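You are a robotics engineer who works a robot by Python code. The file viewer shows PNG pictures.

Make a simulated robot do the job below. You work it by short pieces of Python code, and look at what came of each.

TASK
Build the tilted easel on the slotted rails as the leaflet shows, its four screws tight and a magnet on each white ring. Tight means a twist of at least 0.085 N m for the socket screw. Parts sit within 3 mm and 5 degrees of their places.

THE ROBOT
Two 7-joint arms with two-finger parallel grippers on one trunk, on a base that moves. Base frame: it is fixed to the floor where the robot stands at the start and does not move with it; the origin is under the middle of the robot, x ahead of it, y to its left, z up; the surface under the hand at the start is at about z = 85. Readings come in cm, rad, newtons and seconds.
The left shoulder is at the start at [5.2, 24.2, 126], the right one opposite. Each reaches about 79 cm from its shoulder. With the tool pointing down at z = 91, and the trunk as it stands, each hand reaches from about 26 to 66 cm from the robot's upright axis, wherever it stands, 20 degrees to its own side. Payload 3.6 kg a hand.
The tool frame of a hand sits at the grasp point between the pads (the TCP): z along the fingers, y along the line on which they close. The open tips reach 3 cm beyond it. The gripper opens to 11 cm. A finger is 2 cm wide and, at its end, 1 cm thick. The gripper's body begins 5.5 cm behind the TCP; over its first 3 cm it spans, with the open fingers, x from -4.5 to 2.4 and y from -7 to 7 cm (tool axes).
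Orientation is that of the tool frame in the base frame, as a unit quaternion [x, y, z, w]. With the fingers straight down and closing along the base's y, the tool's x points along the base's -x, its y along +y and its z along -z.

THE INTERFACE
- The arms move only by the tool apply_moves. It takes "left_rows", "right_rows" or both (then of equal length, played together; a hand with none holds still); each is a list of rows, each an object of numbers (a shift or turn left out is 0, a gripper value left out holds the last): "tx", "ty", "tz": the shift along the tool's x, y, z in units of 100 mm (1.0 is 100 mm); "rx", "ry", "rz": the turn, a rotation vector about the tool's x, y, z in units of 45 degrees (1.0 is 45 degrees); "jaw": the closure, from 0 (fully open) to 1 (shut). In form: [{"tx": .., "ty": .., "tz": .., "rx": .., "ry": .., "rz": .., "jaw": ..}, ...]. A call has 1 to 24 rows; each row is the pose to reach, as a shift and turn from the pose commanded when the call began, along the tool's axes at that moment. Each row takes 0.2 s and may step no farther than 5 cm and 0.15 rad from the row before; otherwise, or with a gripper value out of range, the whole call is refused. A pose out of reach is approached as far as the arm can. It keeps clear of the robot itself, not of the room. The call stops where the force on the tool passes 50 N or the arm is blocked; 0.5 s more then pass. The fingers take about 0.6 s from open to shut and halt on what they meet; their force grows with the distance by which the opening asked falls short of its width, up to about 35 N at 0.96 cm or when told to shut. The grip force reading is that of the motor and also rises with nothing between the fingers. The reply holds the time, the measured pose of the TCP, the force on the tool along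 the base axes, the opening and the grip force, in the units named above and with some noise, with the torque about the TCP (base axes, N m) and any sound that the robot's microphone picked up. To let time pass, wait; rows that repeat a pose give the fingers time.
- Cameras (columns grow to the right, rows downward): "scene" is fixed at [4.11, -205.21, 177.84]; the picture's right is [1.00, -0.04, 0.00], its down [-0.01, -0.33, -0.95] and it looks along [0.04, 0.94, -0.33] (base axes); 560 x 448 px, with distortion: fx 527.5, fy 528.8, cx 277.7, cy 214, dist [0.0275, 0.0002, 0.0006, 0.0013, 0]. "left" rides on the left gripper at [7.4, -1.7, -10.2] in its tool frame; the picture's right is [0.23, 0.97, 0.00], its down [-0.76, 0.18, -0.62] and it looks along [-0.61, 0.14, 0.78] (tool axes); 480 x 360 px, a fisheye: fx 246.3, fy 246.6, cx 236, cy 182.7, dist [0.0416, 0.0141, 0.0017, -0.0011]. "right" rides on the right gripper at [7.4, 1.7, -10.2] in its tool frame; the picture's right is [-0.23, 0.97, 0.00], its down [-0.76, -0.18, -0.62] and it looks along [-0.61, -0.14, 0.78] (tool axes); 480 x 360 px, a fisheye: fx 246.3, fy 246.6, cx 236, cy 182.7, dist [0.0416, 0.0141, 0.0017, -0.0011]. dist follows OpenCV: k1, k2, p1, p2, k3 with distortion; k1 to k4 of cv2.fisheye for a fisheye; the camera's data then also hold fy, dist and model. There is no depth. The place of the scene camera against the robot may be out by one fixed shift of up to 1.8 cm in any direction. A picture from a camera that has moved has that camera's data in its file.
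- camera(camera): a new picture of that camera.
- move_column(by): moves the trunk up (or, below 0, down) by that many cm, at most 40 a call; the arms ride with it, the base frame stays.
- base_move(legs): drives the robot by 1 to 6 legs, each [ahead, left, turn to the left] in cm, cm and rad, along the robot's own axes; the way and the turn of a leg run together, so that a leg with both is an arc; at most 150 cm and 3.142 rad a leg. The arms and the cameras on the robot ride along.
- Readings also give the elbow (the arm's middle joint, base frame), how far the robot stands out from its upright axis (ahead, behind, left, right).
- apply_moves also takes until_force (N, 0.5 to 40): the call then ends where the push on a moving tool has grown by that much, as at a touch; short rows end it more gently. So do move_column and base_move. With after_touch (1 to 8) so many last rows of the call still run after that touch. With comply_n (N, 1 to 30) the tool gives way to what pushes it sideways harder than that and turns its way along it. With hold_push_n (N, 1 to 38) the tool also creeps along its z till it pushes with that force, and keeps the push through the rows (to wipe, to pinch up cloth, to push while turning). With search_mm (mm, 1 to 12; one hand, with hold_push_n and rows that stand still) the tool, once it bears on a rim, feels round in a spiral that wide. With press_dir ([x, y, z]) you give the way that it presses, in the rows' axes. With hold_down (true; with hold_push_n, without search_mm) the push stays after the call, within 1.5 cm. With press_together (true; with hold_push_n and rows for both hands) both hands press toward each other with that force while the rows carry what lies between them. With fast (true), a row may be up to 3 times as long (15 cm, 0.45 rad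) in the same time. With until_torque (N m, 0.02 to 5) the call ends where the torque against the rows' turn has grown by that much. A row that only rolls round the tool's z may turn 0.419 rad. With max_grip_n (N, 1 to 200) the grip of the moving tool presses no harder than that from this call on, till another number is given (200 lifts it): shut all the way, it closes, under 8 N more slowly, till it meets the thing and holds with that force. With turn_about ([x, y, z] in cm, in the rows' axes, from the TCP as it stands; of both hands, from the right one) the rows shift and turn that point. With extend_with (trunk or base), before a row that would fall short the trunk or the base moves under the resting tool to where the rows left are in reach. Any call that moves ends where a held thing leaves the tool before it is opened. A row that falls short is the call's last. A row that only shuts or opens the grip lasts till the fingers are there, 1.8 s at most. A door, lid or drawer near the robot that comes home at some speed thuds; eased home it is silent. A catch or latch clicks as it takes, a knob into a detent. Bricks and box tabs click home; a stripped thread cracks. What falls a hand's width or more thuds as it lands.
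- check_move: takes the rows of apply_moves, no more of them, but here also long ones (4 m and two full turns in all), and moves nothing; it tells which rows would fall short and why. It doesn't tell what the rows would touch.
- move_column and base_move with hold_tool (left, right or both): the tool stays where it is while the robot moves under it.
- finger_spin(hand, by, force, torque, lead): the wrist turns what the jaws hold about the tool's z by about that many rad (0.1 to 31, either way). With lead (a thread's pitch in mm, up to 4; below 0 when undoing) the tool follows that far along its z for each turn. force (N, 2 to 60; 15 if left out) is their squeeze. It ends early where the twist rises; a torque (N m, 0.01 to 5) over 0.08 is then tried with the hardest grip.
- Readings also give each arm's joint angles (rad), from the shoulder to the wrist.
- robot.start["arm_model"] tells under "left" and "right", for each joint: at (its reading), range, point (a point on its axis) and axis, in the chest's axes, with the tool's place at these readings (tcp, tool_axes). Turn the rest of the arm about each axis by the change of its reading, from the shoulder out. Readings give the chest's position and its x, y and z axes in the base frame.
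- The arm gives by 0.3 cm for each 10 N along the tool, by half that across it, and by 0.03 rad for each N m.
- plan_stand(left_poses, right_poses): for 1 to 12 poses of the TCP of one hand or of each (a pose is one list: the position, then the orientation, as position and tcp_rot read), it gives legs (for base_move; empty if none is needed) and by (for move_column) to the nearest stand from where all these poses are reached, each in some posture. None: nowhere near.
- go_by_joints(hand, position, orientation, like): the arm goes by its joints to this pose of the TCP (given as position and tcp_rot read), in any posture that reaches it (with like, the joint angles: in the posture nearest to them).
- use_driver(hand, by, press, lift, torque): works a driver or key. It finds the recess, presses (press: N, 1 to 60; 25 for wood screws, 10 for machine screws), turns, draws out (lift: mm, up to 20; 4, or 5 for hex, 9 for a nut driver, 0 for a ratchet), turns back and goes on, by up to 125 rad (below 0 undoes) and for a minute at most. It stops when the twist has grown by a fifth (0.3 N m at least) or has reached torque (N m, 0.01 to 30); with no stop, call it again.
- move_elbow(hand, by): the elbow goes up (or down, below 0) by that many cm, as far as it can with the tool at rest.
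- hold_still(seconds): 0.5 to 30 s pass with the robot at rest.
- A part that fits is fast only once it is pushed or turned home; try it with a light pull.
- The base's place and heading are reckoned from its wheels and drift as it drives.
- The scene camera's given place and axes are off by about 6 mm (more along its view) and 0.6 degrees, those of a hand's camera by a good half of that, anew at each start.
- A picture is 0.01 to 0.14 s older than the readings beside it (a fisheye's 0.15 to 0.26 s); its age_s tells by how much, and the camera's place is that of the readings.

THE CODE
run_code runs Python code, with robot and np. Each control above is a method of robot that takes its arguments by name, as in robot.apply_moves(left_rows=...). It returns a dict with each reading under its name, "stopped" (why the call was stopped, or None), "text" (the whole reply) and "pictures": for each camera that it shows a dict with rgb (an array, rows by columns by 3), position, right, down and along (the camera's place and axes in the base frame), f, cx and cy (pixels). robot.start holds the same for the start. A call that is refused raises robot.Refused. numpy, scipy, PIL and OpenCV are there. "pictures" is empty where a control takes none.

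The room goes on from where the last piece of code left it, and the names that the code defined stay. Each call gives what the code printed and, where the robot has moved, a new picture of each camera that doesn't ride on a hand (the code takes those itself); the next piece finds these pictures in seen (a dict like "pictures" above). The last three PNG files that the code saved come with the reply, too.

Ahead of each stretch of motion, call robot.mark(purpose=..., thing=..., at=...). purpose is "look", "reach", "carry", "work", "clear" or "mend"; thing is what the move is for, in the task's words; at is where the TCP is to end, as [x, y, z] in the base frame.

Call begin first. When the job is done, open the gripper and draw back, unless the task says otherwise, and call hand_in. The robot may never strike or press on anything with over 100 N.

Request:
begin()

```text
The code runs in /workdir/runs/start0.
time_s: 0.0
left_position: [42.08, 38.67, 117.25]
left_tcp_rot: [-0.001, 1.0, 0.0, 0.001]
left_wrist_force: [-0.2, -0.2, -0.3]
left_torque: [-0.01, -0.01, 0.01]
left_grip_width: 11.0
left_grasp_force: 0.0
left_joint angles: [1.627, 1.22, -1.199, 1.845, 2.599, -2.445, 1.583]
left_elbow: [18.37, 52.48, 126.58]
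right_position: [47.06, 0.0, 118.54]
right_tcp_rot: [0.0, 1.0, 0.0, 0.0]
right_wrist_force: [-0.6, 0.3, 0.5]
right_torque: [0.01, -0.02, -0.02]
right_grip_width: 10.99
right_grasp_force: 0.1
right_joint angles: [2.04, 0.148, -1.728, 1.396, -1.78, 1.874, -2.527]
right_elbow: [34.41, -26.17, 137.19]
trunk travel left (down, up): [-37.5, 38.8]
robot x, y, heading: [-0.07, 0.19, -0.002]
stands out: [52.8, 28.0, 59.5, 32.4]
chest position: [3.2, 0.01, 126.13]
chest axes: [[0.996, 0.0, -0.0891], [0.0, 1.0, -0.0002], [0.0891, 0.0002, 0.996]]
at 0 s; pictures: scene
```

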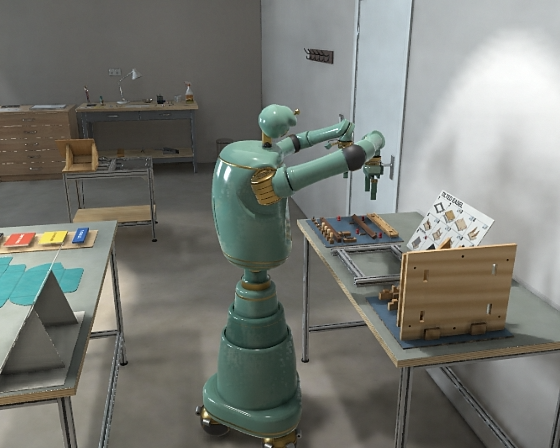

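```python
from PIL import Image
import cv2, json
print(robot.start.keys())
print(robot.start['arm_model'])
def save(p,name,scale=2):
    im=Image.fromarray(p['rgb'])
    im=im.resize((im.width*scale,im.height*scale),Image.LANCZOS)
    im.save(name)
L=robot.camera(camera='left'); R=robot.camera(camera='right')
print(L['text']);print(R['text'])
pl=L['pictures']['left'];pr=R['pictures']['right']
print({k:v for k,v in pl.items() if k!='rgb'})
save(pl,'l.png');save(pr,'r.png')
s=robot.start['pictures']['scene']
Image.fromarray(s['rgb'][170:380,280:560]).resize((1120,840),Image.LANCZOS).save('s.png')
```

```text
dict_keys(['stopped', 'text', 'time_s', 'left_position', 'left_tcp_rot', 'left_wrist_force', 'left_torque', 'left_grip_width', 'left_grasp_force', 'left_joint angles', 'left_elbow', 'right_position', 'right_tcp_rot', 'right_wrist_force', 'right_torque', 'right_grip_width', 'right_grasp_force', 'right_joint angles', 'right_elbow', 'trunk travel left (down, up)', 'robot x, y, heading', 'stands out', 'chest position', 'chest axes', 'pictures', 'arm_model'])
{'left': {'at': [1.627, 1.21911, -1.19834, 1.84516, 2.59914, -2.44573, 1.58249], 'range': [[-1.15192, 2.96706], [-0.40143, 2.56563], [-2.56563, 2.56563], [0.03491, 2.51327], [-2.86234, 2.86234], [-2.86234, 2.86234], [-3.00197, 3.00197]], 'point': [[1.94, 17.34, 0.03], [1.94, 24.15, 0.03], [5.15, 32.93, 0.21], [15.15, 52.5, 1.84], [23.49, 49.69, 5.84], [37.74, 38.66, 13.52], [38.23, 38.66, 8.04]], 'axis': [[0.0, -1.0, -0.0002], [-0.0567, -0.0002, 0.9984], [-0.3439, -0.9388, -0.0197], [0.3938, -0.1251, -0.9106], [-0.7274, 0.5632, -0.392], [-0.9071, 0.0093, 0.4208], [-0.0894, 0.0001, 0.996]], 'slides': [False, False, False, False, False, False, False], 'tcp': [39.44, 38.66, -5.41], 'tool_axes': [[-0.996, -0.001, -0.0894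], [-0.001, 1.0, -0.0002], [0.0894, -0.0001, -0.996]]}, 'right': {'at': [2.04064, 0.14783, -1.72805, 1.39557, -1.78041, 1.87483, -2.52741], 'range': [[-1.15192, 2.96706], [-0.40143, 2.56563], [-2.56563, 2.56563], [0.03491, 2.51327], [-2.86234, 2.86234], [-2.86234, 2.86234], [-3.00197, 3.00197]], 'point': [[1.94, -17.39, 0.02], [1.94, -24.19, 0.02], [10.19, -25.57, 4.21], [30.03, -25.94, 13.79], [35.7, -18.24, 15.17], [42.58, 0.1, 15.28], [43.06, 0.1, 9.8]], 'axis': [[0.0, -1.0, -0.0002], [0.4532, 0.0002, -0.8914], [0.8817, -0.1474, 0.4483], [-0.4271, 0.1547, 0.8909], [0.3513, 0.9362, 0.0059], [-0.453, 0.7076, -0.5423], [0.0888, 0.0003, -0.9961]], 'slides': [False, False, False, False, False, False, False], 'tcp': [44.26, 0.11, -3.64], 'tool_axes': [[-0.9961, -0.0004, -0.0888], [-0.0004, 1.0, 0.0003], [0.0888, 0.0003, -0.9961]]}}
taken
taken
{'position': array([ 34.74,  37.1 , 127.52]), 'right': array([-2.288e-01,  9.735e-01,  3.000e-04]), 'down': array([0.7605, 0.1786, 0.6243]), 'along': array([ 0.6077,  0.143 , -0.7812]), 'f': 246.3, 'cx': 236.0, 'cy': 182.7, 'fy': 246.6, 'dist': array([ 0.0416,  0.0141,  0.0017, -0.0011]), 'model': 'fisheye', 'age_s': 0.206}
at 0 s; pictures: l.png, r.png, s.png
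```

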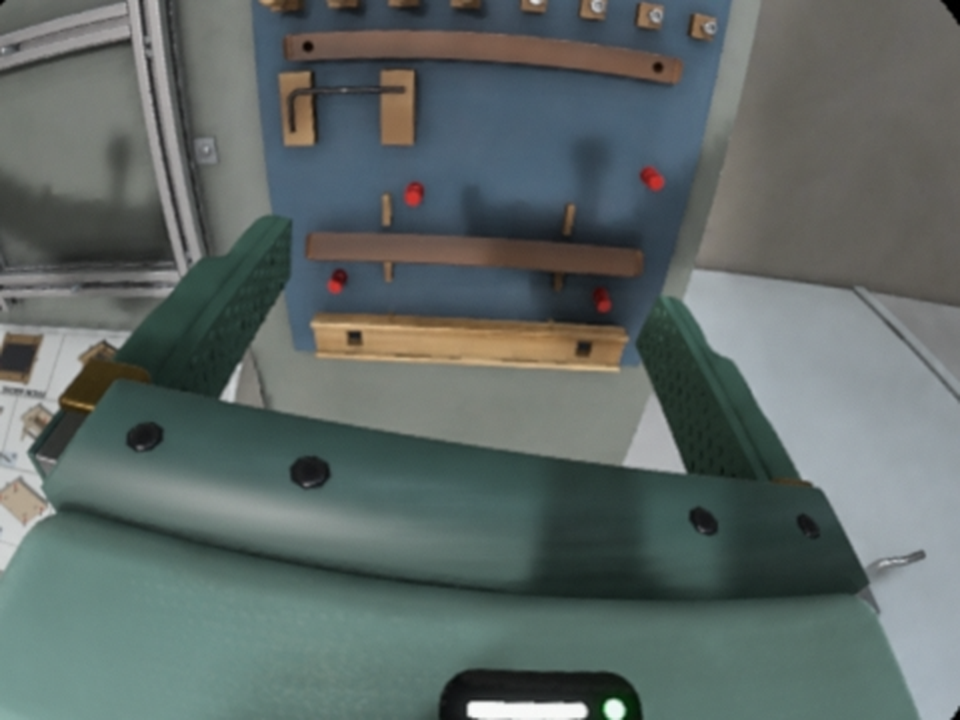

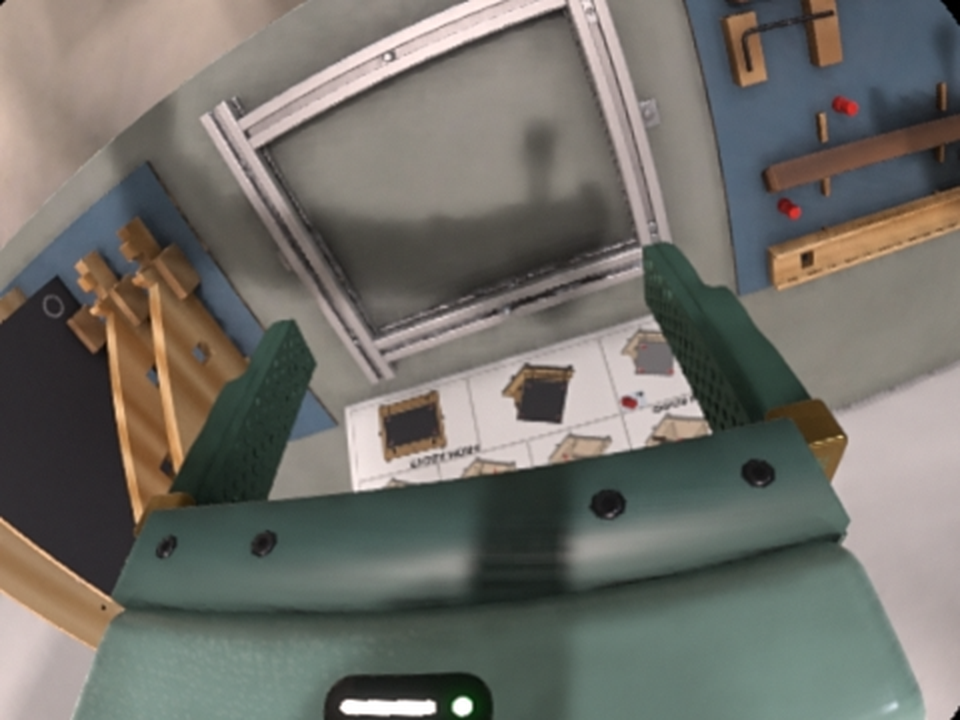

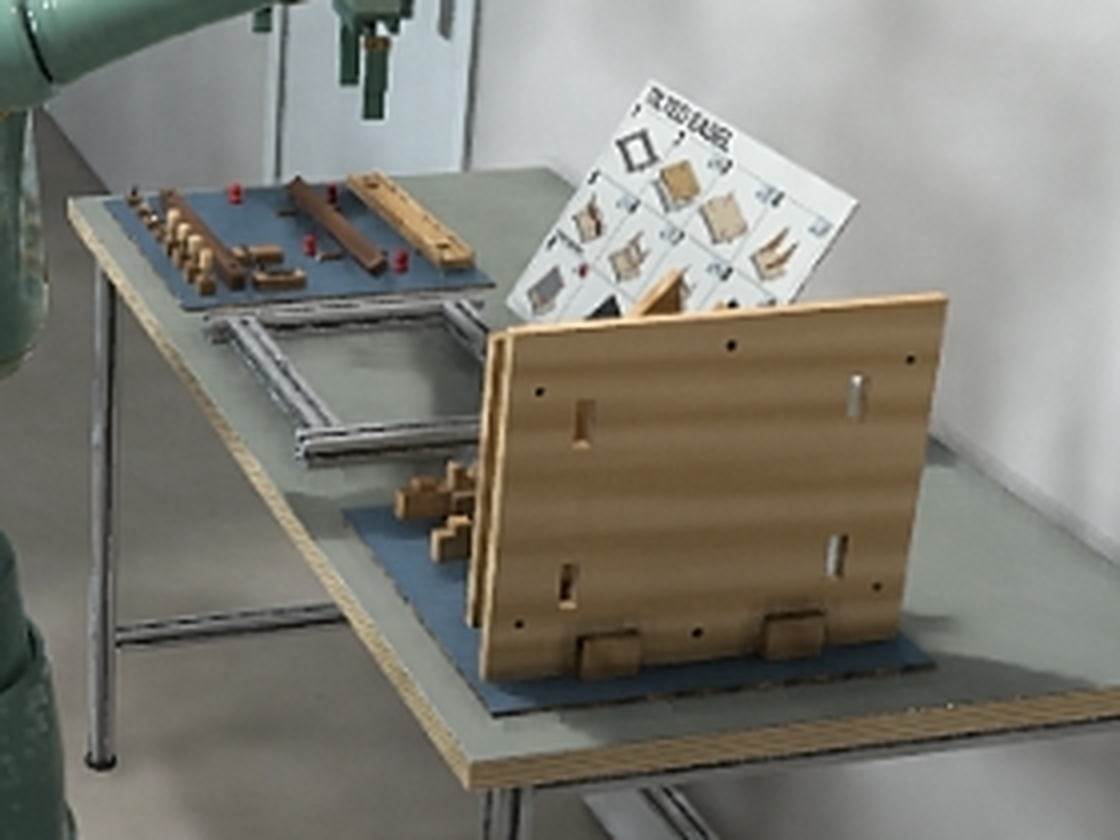

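```python
from scipy.spatial.transform import Rotation as Rot, Slerp
from PIL import ImageDraw
import pickle, os
np.set_printoptions(precision=3,suppress=True,linewidth=160)
A=np.array
def camR(p): 
    M=np.stack([p['right'],p['down'],p['along']],1).astype(float)
    u,s,vt=np.linalg.svd(M); return u@vt
def proj(p,X):
    X=np.asarray(X,float); sh=X.shape[:-1]
    c=(X.reshape(-1,3)-p['position'])@camR(p)
    d=p['dist']
    if p.get('model')=='fisheye':
        r=np.hypot(c[:,0],c[:,1])+1e-12; th=np.arctan2(r,c[:,2])
        td=th*(1+d[0]*th**2+d[1]*th**4+d[2]*th**6+d[3]*th**8)
        td=np.where(th>1.5,10,td)
        x=c[:,0]/r*td;y=c[:,1]/r*td
    else:
        a=c[:,0]/c[:,2];b=c[:,1]/c[:,2];r2=a*a+b*b
        k=1+d[0]*r2+d[1]*r2**2+d[4]*r2**3
        x=a*k+2*d[2]*a*b+d[3]*(r2+2*a*a);y=b*k+d[2]*(r2+2*b*b)+2*d[3]*a*b
    return np.stack([p['f']*x+p['cx'],p['fy']*y+p['cy']],1).reshape(sh+(2,))
def ray(p,uv):
    uv=np.asarray(uv,float).reshape(-1,2)
    x=(uv[:,0]-p['cx'])/p['f'];y=(uv[:,1]-p['cy'])/p['fy'];d=p['dist']
    if p.get('model')=='fisheye':
        td=np.hypot(x,y)+1e-12;th=td.copy()
        for i in range(20): th=td/(1+d[0]*th**2+d[1]*th**4+d[2]*th**6+d[3]*th**8)
        c=np.stack([x/td*np.sin(th),y/td*np.sin(th),np.cos(th)],1)
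    else:
        K=A([[p['f'],0,p['cx']],[0,p['fy'],p['cy']],[0,0,1.]])
        n=cv2.undistortPoints(uv.reshape(-1,1,2),K,np.asarray(d,float)).reshape(-1,2)
        c=np.c_[n,np.ones(len(n))];c/=np.linalg.norm(c,axis=1)[:,None]
    return c@camR(p).T
def hit(p,uv,z=None,pt=None,n=None):
    r=ray(p,uv)
    if z is not None: pt=A([0,0,z]);n=A([0,0,1.])
    t=((A(pt)-p['position'])@A(n))/(r@A(n))
    return (p['position']+r*t[:,None]).squeeze()
def tri(obs):
    M=np.zeros((3,3));b=np.zeros(3)
    for p,uv in obs:
        r=ray(p,uv)[0];P=np.eye(3)-np.outer(r,r);M+=P;b+=P@p['position']
    X=np.linalg.solve(M,b)
    return X,[np.round(proj(p,X)-A(uv),1) for p,uv in obs]
def warp(p,X):
    uv=proj(p,X).astype(np.float32)
    return cv2.remap(p['rgb'],uv[...,0],uv[...,1],cv2.INTER_CUBIC)
def top(p,z,x0,x1,y0,y1,s=20,name=None,grid=5,gain=1.0):
    # picture: up = +x, left = +y
    xs=x1-(np.arange(int((x1-x0)*s))+.5)/s; ys=y1-(np.arange(int((y1-y0)*s))+.5)/s
    X=np.stack(np.broadcast_arrays(xs[:,None],ys[None,:],z),-1)
    im=Image.fromarray(np.clip(warp(p,X)*gain,0,255).astype(np.uint8));d=ImageDraw.Draw(im,'RGBA')
    if grid:
        for x in np.arange(np.ceil(x0/grid)*grid,x1,grid):
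            d.line([(0,(x1-x)*s),(im.width,(x1-x)*s)],fill=(255,255,0,70));d.text((2,(x1-x)*s),'%g'%x,fill=(255,255,0))
        for y in np.arange(np.ceil(y0/grid)*grid,y1,grid):
            d.line([((y1-y)*s,0),((y1-y)*s,im.height)],fill=(255,255,0,70));d.text(((y1-y)*s+2,2),'%g'%y,fill=(255,255,0))
    if name: im.save(name)
    return im
def crop(p,u0,v0,u1,v1,s=6,name=None,grid=10,pts=None,gain=1.0,segs=None):
    im=Image.fromarray(np.clip(p['rgb'][v0:v1,u0:u1]*gain,0,255).astype(np.uint8)).resize(((u1-u0)*s,(v1-v0)*s),Image.BICUBIC);d=ImageDraw.Draw(im,'RGBA')
    f=lambda u,v:((u-u0+.5)*s,(v-v0+.5)*s)
    if grid:
        for u in range(-(-u0//grid)*grid,u1,grid):
            d.line([f(u,v0-1),f(u,v1)],fill=(255,255,0,45));d.text((f(u,0)[0]+2,2),str(u),fill=(255,255,0))
        for v in range(-(-v0//grid)*grid,v1,grid):
            d.line([f(u0-1,v),f(u1,v)],fill=(255,255,0,45));d.text((2,f(0,v)[1]),str(v),fill=(255,255,0))
    if pts is not None:
        for u,v in proj(p,A(pts).reshape(-1,3)):
            x,y=f(u,v);d.line([x-5,y,x+5,y],fill=(0,255,0));d.line([x,y-5,x,y+5],fill=(0,255,0))
    if segs is not None:
        for a,b in segs:
            q=proj(p,np.linspace(a,b,12));d.line([f(*k) for k in q],fill=(0,255,255,200))
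    if name: im.save(name)
    return im
P={'l0':pl,'r0':pr,'s0':s}
top(pl,85,25,80,5,70,16,'l.png');top(pr,85,25,90,-55,45,12,'r.png')
print({k:v for k,v in s.items() if k!='rgb'})
```

```text
{'position': array([   4.11, -205.21,  177.84]), 'right': array([ 0.999, -0.041,  0.   ]), 'down': array([-0.013, -0.325, -0.946]), 'along': array([ 0.039,  0.945, -0.326]), 'f': 527.5, 'cx': 277.7, 'cy': 214.0, 'fy': 528.8, 'dist': array([0.028, 0.   , 0.001, 0.001, 0.   ]), 'model': 'radial', 'age_s': 0.031}
at 0 s; pictures: l.png, r.png
```

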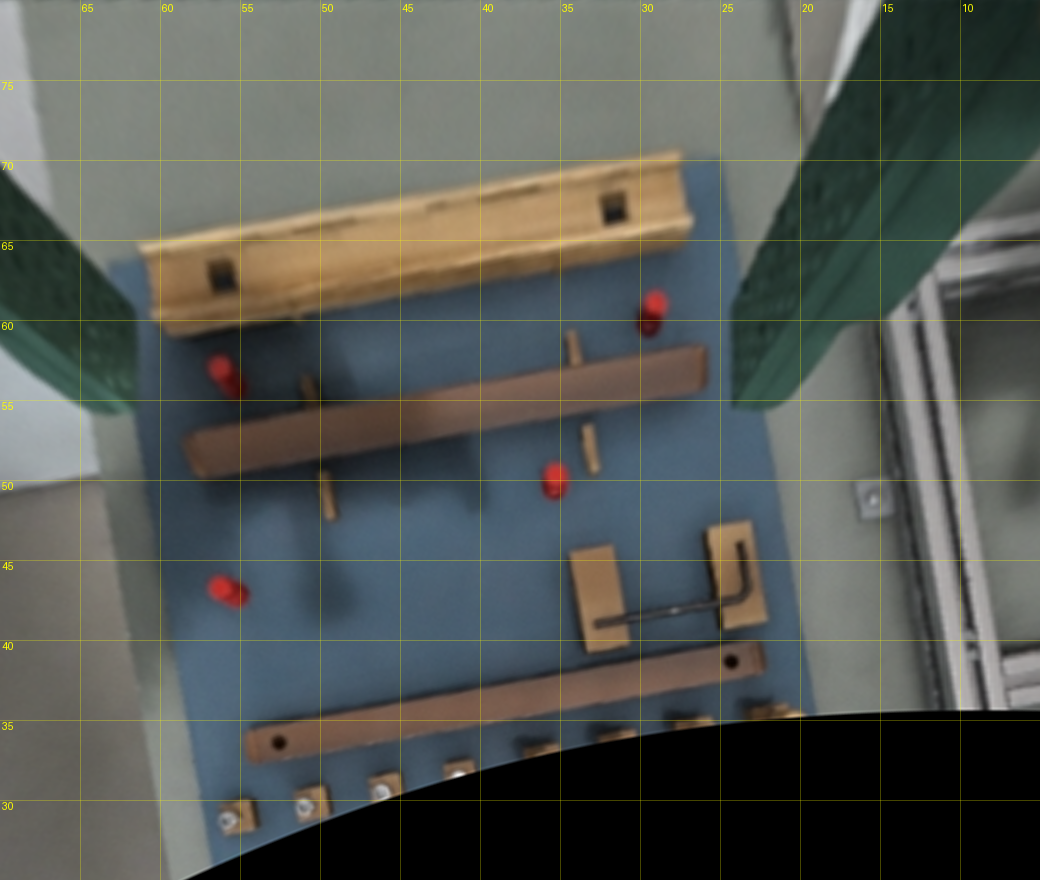

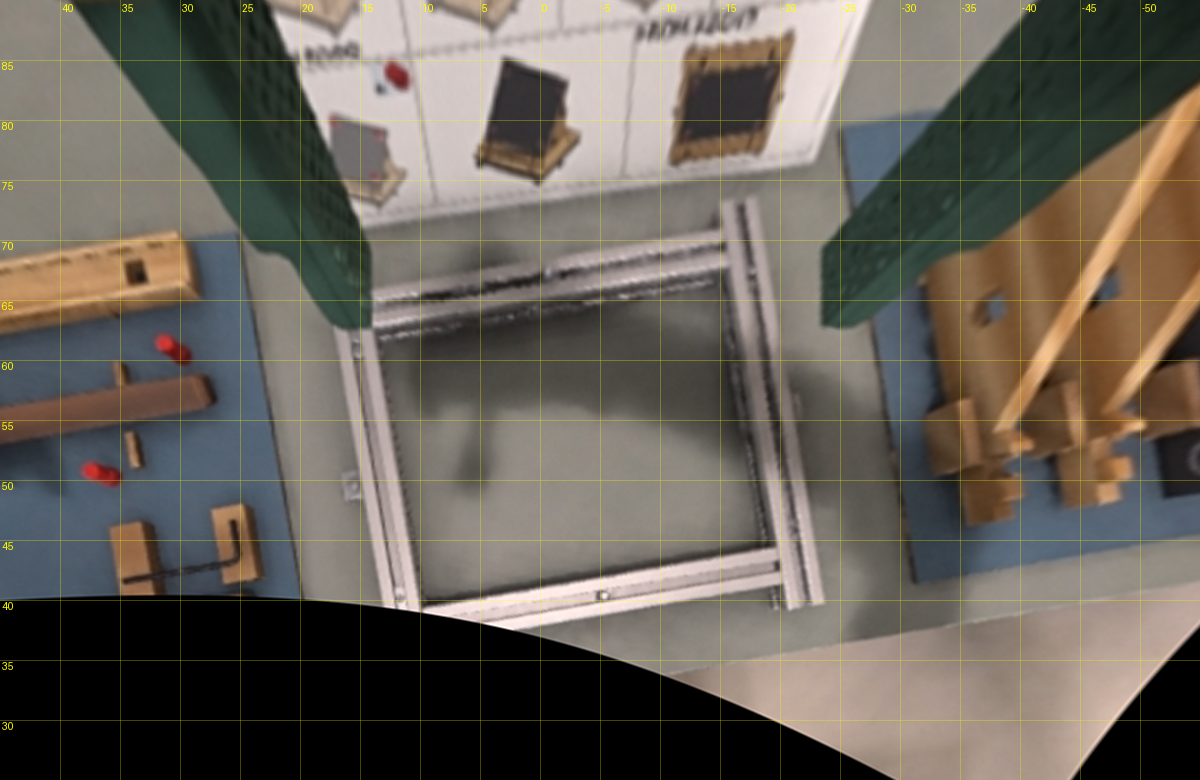

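```python
S={}
def upd(r):
    global last
    last=r
    for k,v in r.items():
        if k not in('pictures','text'): S[k]=v
    return r
upd(robot.start)
def pos(h): return A(S[h+'_position'],float)
def rot(h): return Rot.from_quat(S[h+'_tcp_rot']).as_matrix()
def unit(v): v=A(v,float);return v/np.linalg.norm(v)
def Rz(a): return Rot.from_euler('z',a,degrees=True).as_matrix()
def Rax(ax,a): return Rot.from_rotvec(unit(ax)*np.radians(a)).as_matrix()
def frame(z,y=None,x=None):
    z=unit(z)
    if y is not None:
        y=unit(A(y,float)-z*(A(y,float)@z));x=np.cross(y,z)
    else:
        x=unit(A(x,float)-z*(A(x,float)@z));y=np.cross(z,x)
    return np.stack([x,y,z],1)
def quat(R): return [float(v) for v in Rot.from_matrix(R).as_quat()]
def ang(Ra,Rb): return np.linalg.norm(Rot.from_matrix(Ra.T@Rb).as_rotvec())
def jawof(w): return float(np.clip(1-w/11.0,0,1))
def brief(r,h=None):
    o='t=%.1f stop=%s'%(r.get('time_s',-1),r.get('stopped'))
    for k in (['left','right'] if h is None else [h]):
        if k+'_position' in r:
            o+='\n %s p=%s z=%s y=%s F=%s T=%s w=%.2f g=%.1f q=%s'%(k[0],A(r[k+'_position']),rot(k)[:,2],rot(k)[:,1],A(r[k+'_wrist_force']),A(r[k+'_torque']),r[k+'_grip_width'],r[k+'_grasp_force'],np.round(A(r[k+'_joint angles']),2))
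    ex=[l for l in r['text'].split('\n') if not any(l.startswith(k) for k in('time_s','left_','right_','trunk travel','robot x','stands out','chest '))]
    print(o,' | '.join(ex))
def sample(p0,R0,wps,v=4.0,w=0.13,n=None,rnd=3.0,ease=True):
    # wps: list of (p,R,width or None). returns list of (p,R,width)
    ps=[p0];Rs=[R0];T=[0];Wd=[None]
    for q in wps:
        p=ps[-1] if q[0] is None else A(q[0],float);R=Rs[-1] if q[1] is None else q[1]
        vv=q[3] if len(q)>3 else v
        T.append(T[-1]+max(np.linalg.norm(p-ps[-1])/vv,ang(Rs[-1],R)/w,1e-3));ps.append(p);Rs.append(R);Wd.append(q[2] if len(q)>2 else None)
    T=A(T);ps=A(ps);sl=Slerp(T,Rot.from_matrix(A(Rs)))
    need=int(np.ceil(T[-1]+(1 if ease and T[-1]>2 else 0)))
    n=max(need,n or 1)
    u=np.arange(1,n+1)/n
    if ease and n>3:
        sp=np.ones(n);sp[0]=.6;sp[-1]=.4;u=np.cumsum(sp)/sp.sum()
    out=[]
    for t in u*T[-1]:
        t=min(t,T[-1]);k=min(np.searchsorted(T,t-1e-9),len(T)-1);k=max(k,1)
        p=A([np.interp(t,T,ps[:,i]) for i in range(3)])
        out.append([p,sl(t).as_matrix(),Wd[k]])
    return out
def torows(p0,R0,sm):
    rows=[]
    for p,R,wd in sm:
        d=R0.T@(p-p0)/10;rv=Rot.from_matrix(R0.T@R).as_rotvec()/(np.pi/4)
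        r=dict(tx=d[0],ty=d[1],tz=d[2],rx=rv[0],ry=rv[1],rz=rv[2]);r={k:float(x) for k,x in r.items()}
        if wd is not None: r['jaw']=jawof(wd)
        rows.append(r)
    return rows
def chk(h,wps):
    p0,R0=pos(h),rot(h);sm=sample(p0,R0,wps,v=8,w=0.3,ease=False)
    if len(sm)>24: sm=sample(p0,R0,wps,v=16,w=0.5,ease=False)
    r=robot.check_move(**{h+'_rows':torows(p0,R0,sm)});print(h,len(sm),'rows:',r['text']);return r
def go(left=None,right=None,v=4.0,w=0.13,hold=0,ease=True,quiet=False,**kw):
    W={h:x for h,x in(('left',left),('right',right)) if x is not None}
    n=max(len(sample(pos(h),rot(h),x,v,w,ease=ease)) for h,x in W.items())
    SM={h:sample(pos(h),rot(h),x,v,w,n=n,ease=ease) for h,x in W.items()}
    for h in SM: SM[h]+= [SM[h][-1]]*hold
    n+=hold;k=-(-n//24);cuts=np.linspace(0,n,k+1).astype(int)
    for a,b in zip(cuts[:-1],cuts[1:]):
        r=upd(robot.apply_moves(**{h+'_rows':torows(pos(h),rot(h),SM[h][a:b]) for h in SM},**kw))
        if r['stopped']: break
        if b<n and any(np.linalg.norm(pos(h)-SM[h][b-1][0])>0.8 for h in SM): print('fell short');break
    if not quiet:
        brief(r,list(W)[0] if len(W)==1 else None)
        for h in SM: print('  err',h,pos(h)-SM[h][-1][0],'%.1f deg'%np.degrees(ang(rot(h),SM[h][-1][1])))
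    return r
def grip(h,wd,**kw):
    r=upd(robot.apply_moves(**{h+'_rows':[dict(jaw=jawof(wd))]},**kw));brief(r,h);return r
def mark(purpose,thing,at): robot.mark(purpose=purpose,thing=thing,at=[float(x) for x in at])
def shot(h,key,n=1):
    ps=[robot.camera(camera=h)['pictures'][h] for i in range(n)]
    p=dict(ps[-1])
    if n>1:
        p['rgb']=np.mean([q['rgb'].astype(float) for q in ps],0).round().astype(np.uint8)
        for k in('position','right','down','along'): p[k]=np.mean([q[k] for q in ps],0)
    if h!='scene': p['tp']=pos(h);p['tR']=rot(h);p['hand']=h
    P[key]=p;return p
CAM={'left':(A([7.4,-1.7,-10.2]),np.stack([[.23,.97,0],[-.76,.18,-.62],[-.61,.14,.78]],1)),'right':(A([7.4,1.7,-10.2]),np.stack([[-.23,.97,0],[-.76,-.18,-.62],[-.61,-.14,.78]],1))}
for h,p in(('left',pl),('right',pr)):
    CAM[h]=(rot(h).T@(p['position']-pos(h)),rot(h).T@camR(p));print(CAM[h])
    p['tp']=pos(h);p['tR']=rot(h);p['hand']=h
print(hit(s,(406.7,245.7),z=85.5),hit(pr,(173,204),z=85.5))
a=hit(s,(406.7,245.7),z=85.5)
ey=A([-0.148,0.989,0]);ex=A([0.989,0.148,0])
print(hit(s,(442.5,190),pt=a,n=ey),hit(s,(495,220.7),pt=hit(pr,(173,204),z=85.5),n=ey))
```

```text
(array([  7.323,  -1.555, -10.285]), array([[ 0.227, -0.762, -0.606],
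       [ 0.974,  0.177,  0.142],
       [-0.001, -0.623,  0.782]]))
(array([  7.32,   2.01, -10.23]), array([[-0.225, -0.763, -0.607],
       [ 0.974, -0.176, -0.14 ],
       [ 0.   , -0.623,  0.783]]))
[72.219 16.051 85.5  ] [ 76.331 -22.37   85.5  ]
[ 86.822  18.237 111.126] [ 94.008 -19.724 110.121]
at 0 s; pictures: none, as the robot has not moved
```

```python
def lookpose(h,X,d,dirn,yax,uv=(236,105)):
    # camera sees X at pixel uv, from distance d, looking along dirn; picture's right ~ yax
    c,Rc=CAM[h]
    fake=dict(P['r0']);fake.update(position=np.zeros(3),right=Rc[:,0],down=Rc[:,1],along=Rc[:,2])
    rt=ray(fake,uv)[0]
    Ft=frame(rt,y=Rc[:,0]);Fw=frame(dirn,y=yax)
    R=Fw@Ft.T
    return A(X)-unit(dirn)*d-R@c,R
LN=unit([0.84,0.13,-0.52]);LC=A([82,-2,98.]);LU=unit([0.52,0.08,0.85])
p,R=lookpose('right',LC,31,LN,ey,uv=(236,110))
print(p,R)
chk('right',[(p,R)])
```

```text
[ 67.978  -4.498 110.543] [[-0.737 -0.325  0.593]
 [-0.339  0.936  0.093]
 [-0.585 -0.133 -0.8  ]]
right 3 rows: every row is in reach
at 0 s; pictures: scene
```

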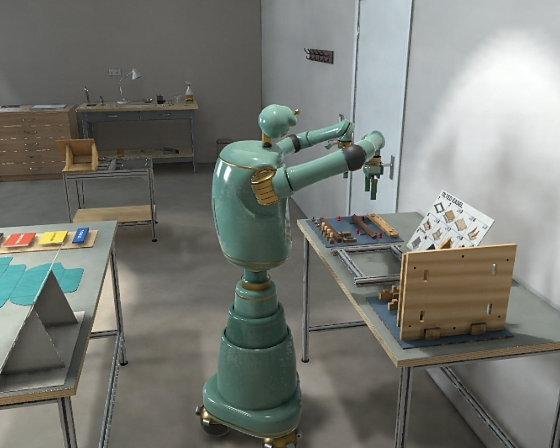

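```python
mark('look','leaflet',p)
go(right=[(p,R)])
q=shot('right','r1',4)
def plane(p,o,eu,ev,u0,u1,v0,v1,s=30,name=None,grid=0,gain=1.0):
    us=u0+(np.arange(int((u1-u0)*s))+.5)/s; vs=v1-(np.arange(int((v1-v0)*s))+.5)/s
    X=A(o)+us[None,:,None]*A(eu)+vs[:,None,None]*A(ev)
    im=Image.fromarray(np.clip(warp(p,X)*gain,0,255).astype(np.uint8));d=ImageDraw.Draw(im,'RGBA')
    if grid:
        for u in np.arange(np.ceil(u0/grid)*grid,u1,grid):
            d.line([((u-u0)*s,0),((u-u0)*s,im.height)],fill=(255,255,0,70));d.text(((u-u0)*s+2,2),'%g'%u,fill=(255,255,0))
        for v in np.arange(np.ceil(v0/grid)*grid,v1,grid):
            d.line([(0,(v1-v)*s),(im.width,(v1-v)*s)],fill=(255,255,0,70));d.text((2,(v1-v)*s),'%g'%v,fill=(255,255,0))
    if name: im.save(name)
    return im
save(q,'r.png')
plane(q,LC,-ey,LU,-23,23,-18,18,30,'l.png')
```

```text
t=1.9 stop=None
 r p=[ 67.88  -4.2  110.55] z=[ 0.588  0.089 -0.804] y=[-0.325  0.936 -0.134] F=[ 0.2 -0.2  0.7] T=[-0.01 -0.01 -0.01] w=10.99 g=0.1 q=[ 1.79  0.16 -1.84  1.07 -2.14  1.15 -2.76] right joints allow a turn about the tool's z of: [6.109, -0.349]
  err right [-0.098  0.298  0.007] 0.4 deg
at 2 s; pictures: scene, r.png, l.png
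```

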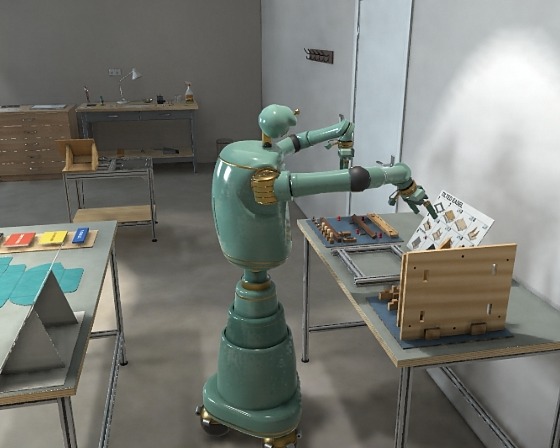

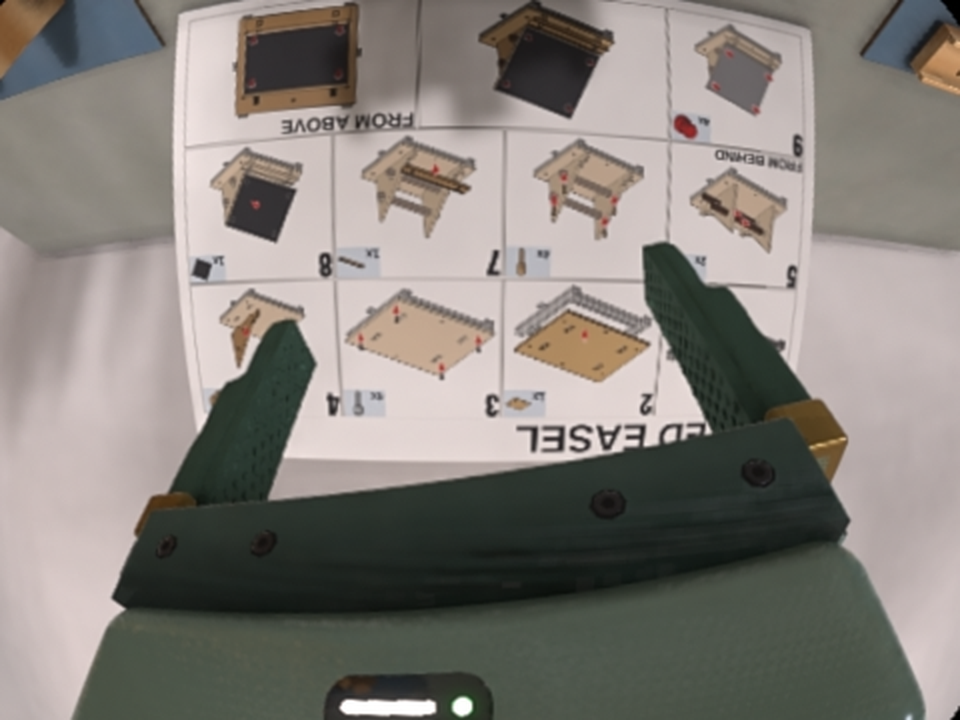

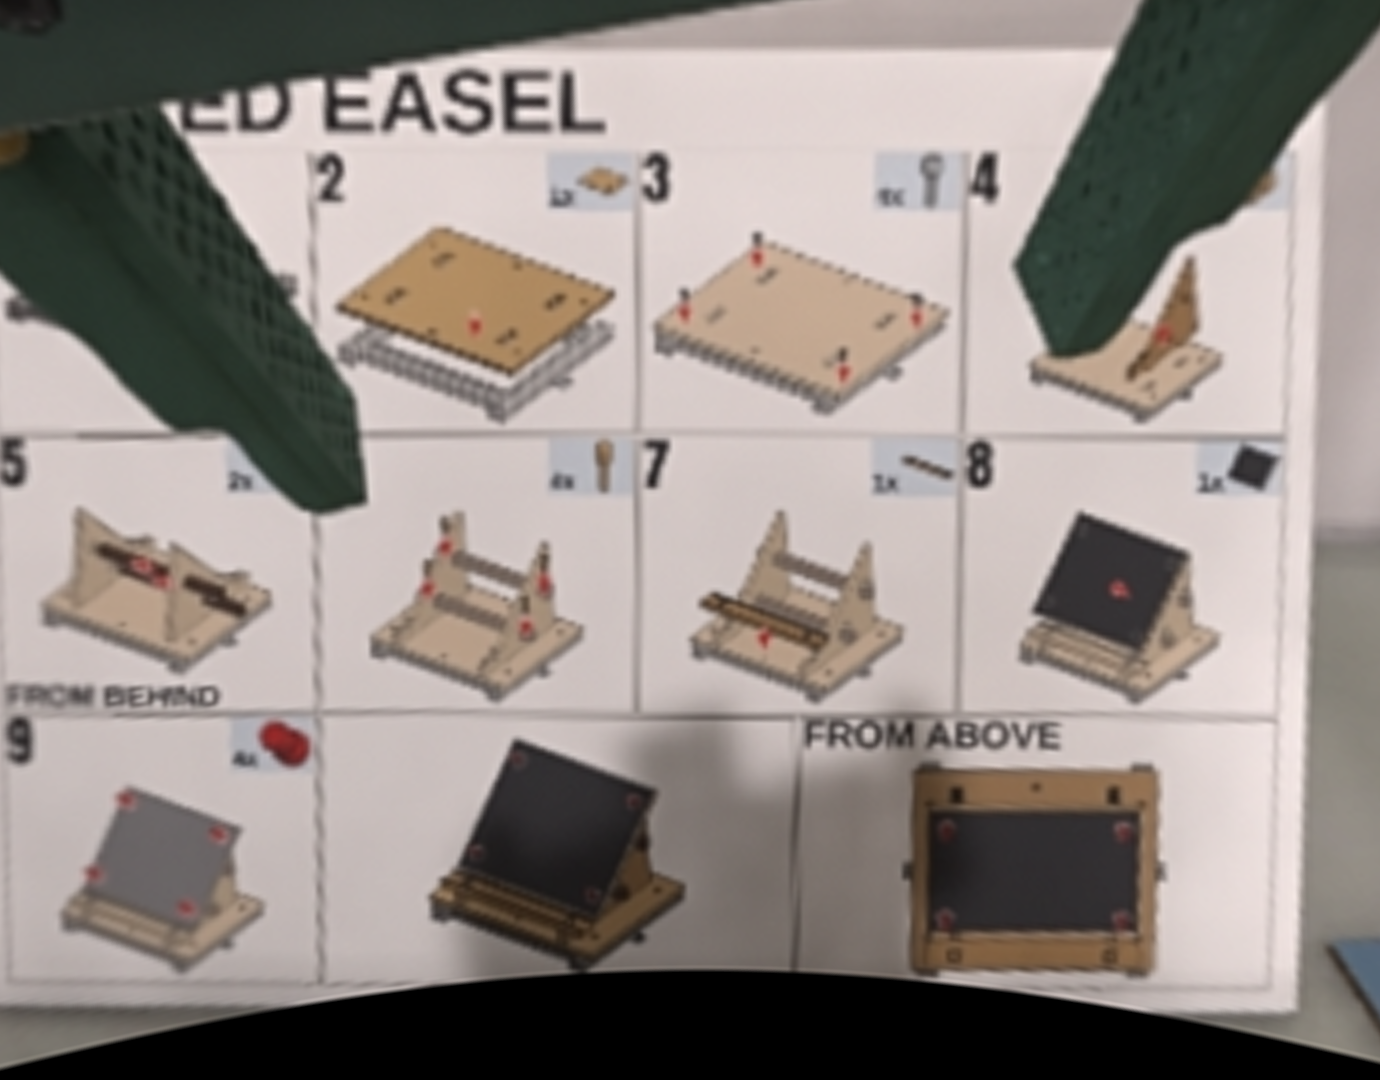

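```python
q=shot('right','r1',12)
plane(q,LC,-ey,LU,-24,-1,-7,5,60,'l.png')
plane(q,LC,-ey,LU,-2,21,-7,13,60,'r.png')
plane(q,LC,-ey,LU,-12,21,-16,-5,45,'s.png')
```

```text
at 2 s; pictures: l.png, r.png, s.png
```

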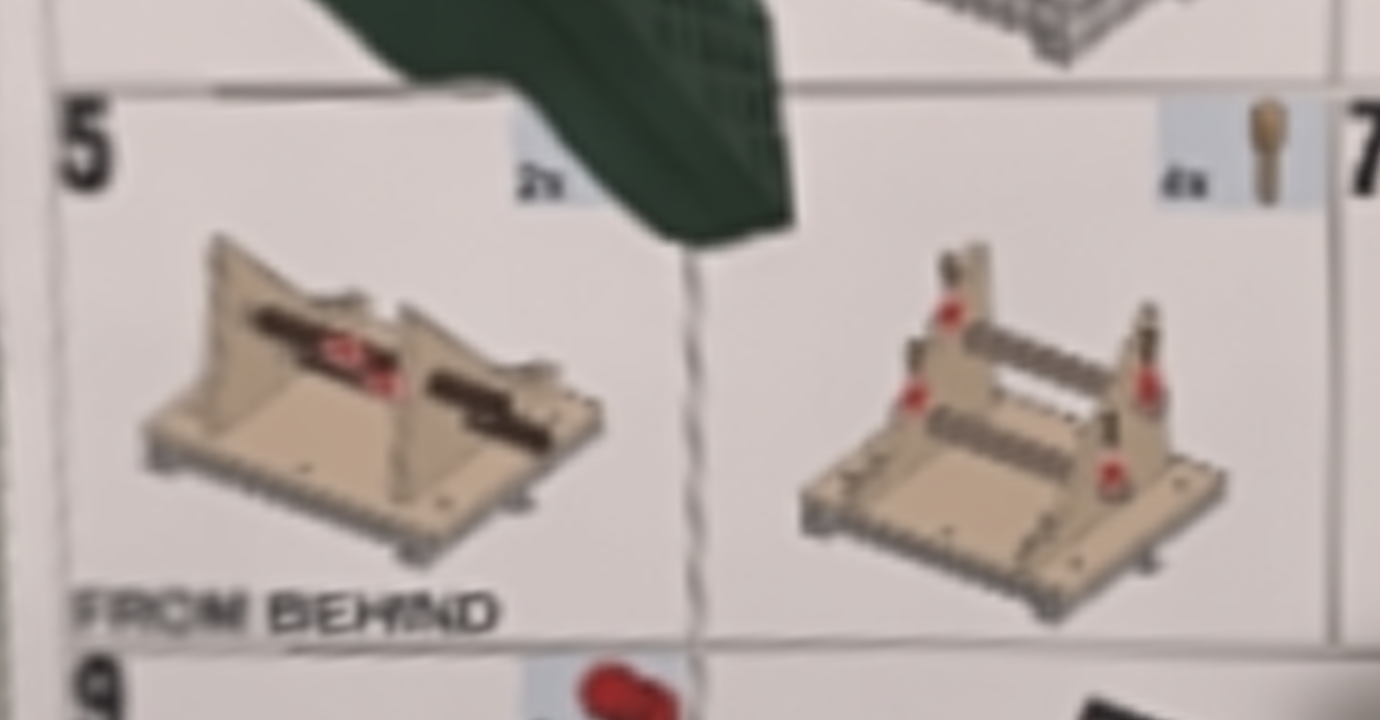

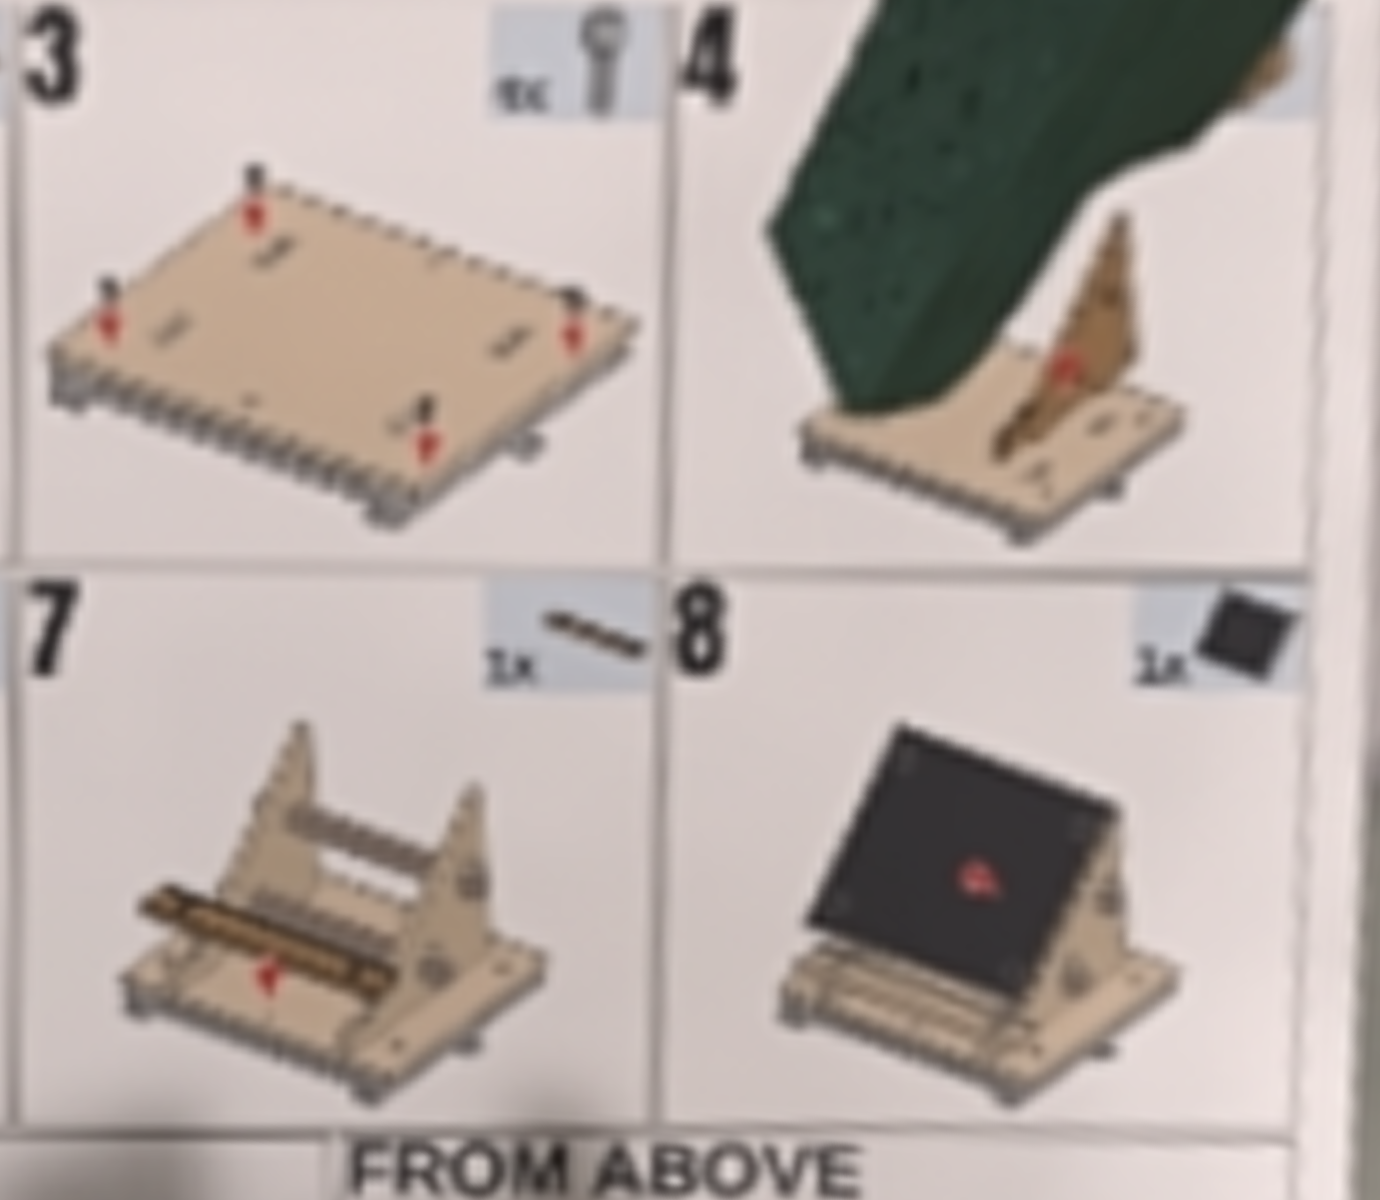

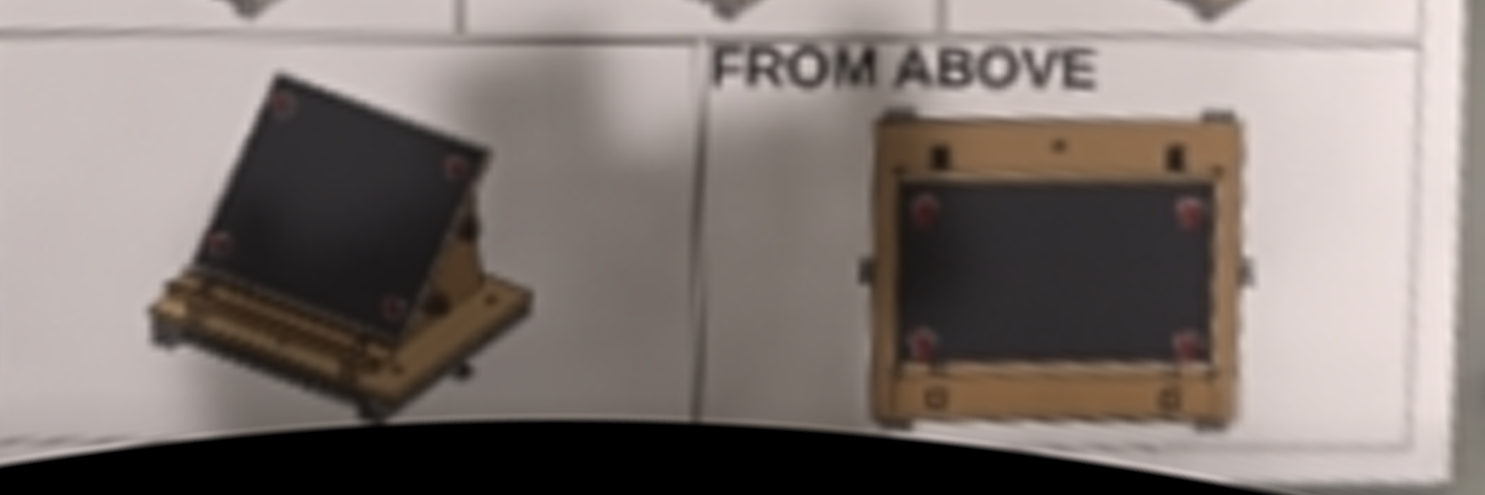

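```python
h2=lambda u,v:((u-.5)/2,(v-.5)/2)
for a,b in [((628,402),(686,126)),((412,427),(296,60)),((540,400),(553,70)),((583,447),(587,178))]:
    X,e=tri([(P['r0'],h2(*a)),(P['r1'],h2(*b))]);print(X,e,(X-LC)@LN)
for uv,sv in [((207,457),(495,220.7))]:
    X,e=tri([(P['s0'],sv),(P['r1'],h2(*uv))]);print(X,e,(X-LC)@LN)
p1,R1=lookpose('right',LC+ey*12.5+LU*3.5,21,LN,ey,uv=(236,110))
p2,R2=lookpose('right',LC-ey*9.5+LU*3.5,21,LN,ey,uv=(236,110))
for pp,RR in((p1,R1),(p2,R2)):
    print(pp,[(LC-(pp+RR@A([sx,sy,3])))@LN for sx in(-1,1) for sy in(-6.5,6.5)],(LC-(pp+RR@A([-4.5,7,-5.5])))@LN)
chk('right',[(p1,R1),(p2,R2)])
```

```text
[75.274  9.923 93.386] [array([0.1, 0.2]), array([ 0. , -0.4])] -1.7066376317604623
[ 78.366 -14.206  88.359] [array([-0.1, -0.1]), array([0.2, 0.2])] 0.3747725119078086
[74.217  1.156 92.015] [array([0.2, 0.4]), array([-0.1, -0.9])] -3.0261406942094475
[79.158  4.668 95.283] [array([0.1, 1.8]), array([ 0.8, -2.8])] -0.10824709723150422
[ 93.296 -21.238 111.48 ] [array([ 0.3, -2. ]), array([-1.1, -4.9])] -0.022039111792517725
[ 76.379   9.45  108.301] [np.float64(4.9336339606078585), np.float64(6.011755218999166), np.float64(5.653464505988898), np.float64(6.731585764380207)] 12.692498098629038
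[ 79.635 -12.308 108.301] [np.float64(5.027467663631581), np.float64(6.105588922022889), np.float64(5.747298209012622), np.float64(6.82541946740393)] 12.78633180165276
right 5 rows: right hand would fall short: row 1, 2, 3, 4, 5 (row 1: joint 7 at its end (1 is at the shoulder); short by 1.1 cm and 0.0 rad; the last pose is in reach with the trunk moved by -20.0 cm; with extend_with the robot looks for a place from which the rows are in reach)
at 2 s; pictures: scene
```

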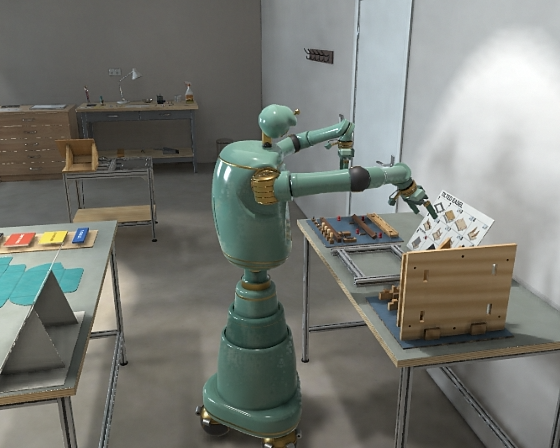

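```python
import time
AM=robot.start['arm_model']
def rod(a,t):
    K=A([[0,-a[2],a[1]],[a[2],0,-a[0]],[-a[1],a[0],0]]);return np.eye(3)+np.sin(t)*K+(1-np.cos(t))*K@K
KM={h:dict(at=A(m['at']),rg=A(m['range']),pt=A(m['point']),ax=A([unit(a) for a in m['axis']]),tcp=A(m['tcp']),R=A(m['tool_axes']).T) for h,m in AM.items()}
def chest(): return A(S['chest position']),A(S['chest axes']).T
def fk(h,q,ch=None):
    m=KM[h];c,C=ch or chest();R=C.copy();t=c.copy();pts=[];axs=[]
    for i in range(7):
        pts.append(R@m['pt'][i]+t);axs.append(R@m['ax'][i])
        Q=rod(m['ax'][i],q[i]-m['at'][i]);t=t+R@(m['pt'][i]-Q@m['pt'][i]);R=R@Q
    return R@m['tcp']+t,R@m['R'],A(pts),A(axs)
def joints(h): return A(S[h+'_joint angles'])
for h in('left','right'):
    p_,R_,pts,axs=fk(h,joints(h));print(p_-pos(h),ang(R_,rot(h)),pts[3],S[h+'_elbow'])
    print([round(np.degrees(np.arccos(axs[i]@axs[i+1]))) for i in range(6)]);print((pts-p_)@R_)
def ik(h,p,R,q0,ch=None,it=60,mar=0.03,pull=0.0):
    rg=KM[h]['rg'];q=A(q0,float).copy();mid=rg.mean(1)
    for k in range(it):
        pp,RR,pts,axs=fk(h,q,ch)
        e=np.r_[(p-pp)/30,Rot.from_matrix(R@RR.T).as_rotvec()]
        J=np.r_[np.cross(axs,pp-pts).T/30,axs.T]
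        if np.linalg.norm(e)<1e-3 and (pull==0 or k>15): break
        act=np.ones(7)
        for _ in range(3):
            Ja=J*act;Ji=Ja.T@np.linalg.inv(Ja@Ja.T+1e-3*np.eye(6));dq=Ji@e
            if pull and k<it-8:
                u=(q-mid)/((rg[:,1]-rg[:,0])/2);dq+=(np.eye(7)-Ji@Ja)@(-pull*u**5*act)
            bad=((q<=rg[:,0]+mar+1e-6)&(dq<0))|((q>=rg[:,1]-mar-1e-6)&(dq>0))
            if not (bad&(act>0)).any(): break
            act[bad]=0
        dq*=min(1,0.4/(np.abs(dq).max()+1e-9));q=np.clip(q+dq,rg[:,0]+mar,rg[:,1]-mar)
    pp,RR,pts,axs=fk(h,q,ch)
    return q,np.linalg.norm(p-pp),ang(R,RR),pts
def margin(h,q): rg=KM[h]['rg'];return np.minimum(q-rg[:,0],rg[:,1]-q).min()
def sols(h,p,R,ch=None,n=30,show=True):
    rg=KM[h]['rg'];rs=np.random.RandomState(0);out=[]
    for i in range(n):
        q0=rs.uniform(rg[:,0],rg[:,1]);q0[:4]=KM[h]['at'][:4]+rs.randn(4)*.4
        q,e,ea,pts=ik(h,p,R,np.clip(q0,rg[:,0],rg[:,1]),ch,pull=0.3)
        if e<.2 and ea<.01 and all(np.abs(q-o[0]).max()>.7 for o in out): out.append((q,pts))
    out.sort(key=lambda o:-margin(h,o[0]))
    if show:
        for q,pts in out: print('  ',np.round(q,2),'m=%.2f'%margin(h,q),'elbow',np.round(pts[3]))
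    return out
sols('right',p1,R1);print();sols('right',p2,R2);print();sols('left',*lookpose('left',LC+ey*12.5+LU*3.5,21,LN,ey,uv=(236,110)))
```

```text
[-0.072 -0.075 -0.026] 0.0030952858973396892 [ 18.485  52.495 126.613] [18.37, 52.48, 126.58]
[90, 90, 90, 90, 60, 60]
[[ 36.853 -21.203  -8.71 ]
 [ 36.85  -14.393  -8.72 ]
 [ 33.623  -5.618  -8.628]
 [ 23.488  13.935  -9.397]
 [ 14.837  11.09  -12.638]
 [  0.001  -0.002 -19.005]
 [  0.003  -0.001 -13.504]]
[-0.151 -0.09  -0.092] 0.0034523707794550393 [ 36.212 -26.219 129.405] [36.45, -26.29, 129.47]
[90, 90, 90, 90, 60, 60]
[[ 41.864   6.147 -50.401]
 [ 44.193  -0.212 -51.009]
 [ 37.19   -4.729 -46.756]
 [ 19.898 -12.752 -35.704]
 [ 12.531 -10.34  -29.938]
 [ -0.007  -0.006 -18.995]
 [  0.002  -0.006 -13.494]]
at 2 s; pictures: none, as the robot has not moved
```

```python
def pq(p,R): return [float(x) for x in p]+quat(R)
r=robot.plan_stand(right_poses=[pq(p2,R2)]);print(r['text'])
r=robot.plan_stand(right_poses=[pq(p1,R1),pq(p2,R2)]);print(r['text'])
p1,R1=lookpose('right',LC+ey*15+LU*4,23,unit(LN+ey*0.45),ey,uv=(236,110))
p2,R2=lookpose('right',LC-ey*12+LU*4,22,unit(LN-ey*0.15+A([0,0,-.1])),ey,uv=(236,110))
for pp,RR in((p1,R1),(p2,R2)):
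    print(pp,[round((LC-(pp+RR@A([sx,sy,3])))@LN,1) for sx in(-1,1) for sy in(-6.5,6.5)],(LC-(pp+RR@A([-4.5,7,-5.5])))@LN)
    r=robot.plan_stand(right_poses=[pq(pp,RR)]);print(r['text'])
chk('right',[(p1,R1),(p2,R2)])
print(S['chest position'],S['chest axes'],S['stands out'])
```

```text
legs: [[15.0, 7.5, 0.0]]
by: 0.0
legs: [[15.0, 15.0, 0.0]]
by: 0.0
[ 76.143   7.538 109.202] [np.float64(3.7), np.float64(9.8), np.float64(4.1), np.float64(10.3)] 16.462746917832543
legs: [[15.0, 15.0, 0.0]]
by: 0.0
[ 79.904 -13.414 109.725] [np.float64(6.5), np.float64(6.0), np.float64(7.4), np.float64(6.9)] 11.91634110705157
legs: [[15.0, 7.5, 0.0]]
by: -10.0
right 5 rows: right hand would fall short: row 1, 2, 3, 4, 5 (row 1: joint 7 at its end (1 is at the shoulder); short by 2.7 cm and 0.087 rad; no clear posture reaches the last pose from here; it does with the base 10.0 cm ahead and 0.0 to the left; with extend_with the robot looks for a place from which the rows are in reach)
[3.2, 0.01, 126.13] [[0.996, 0.0, -0.0891], [0.0, 1.0, -0.0002], [0.0891, 0.0002, 0.996]] [72.5, 28.0, 59.5, 33.6]
at 2 s; pictures: scene
```

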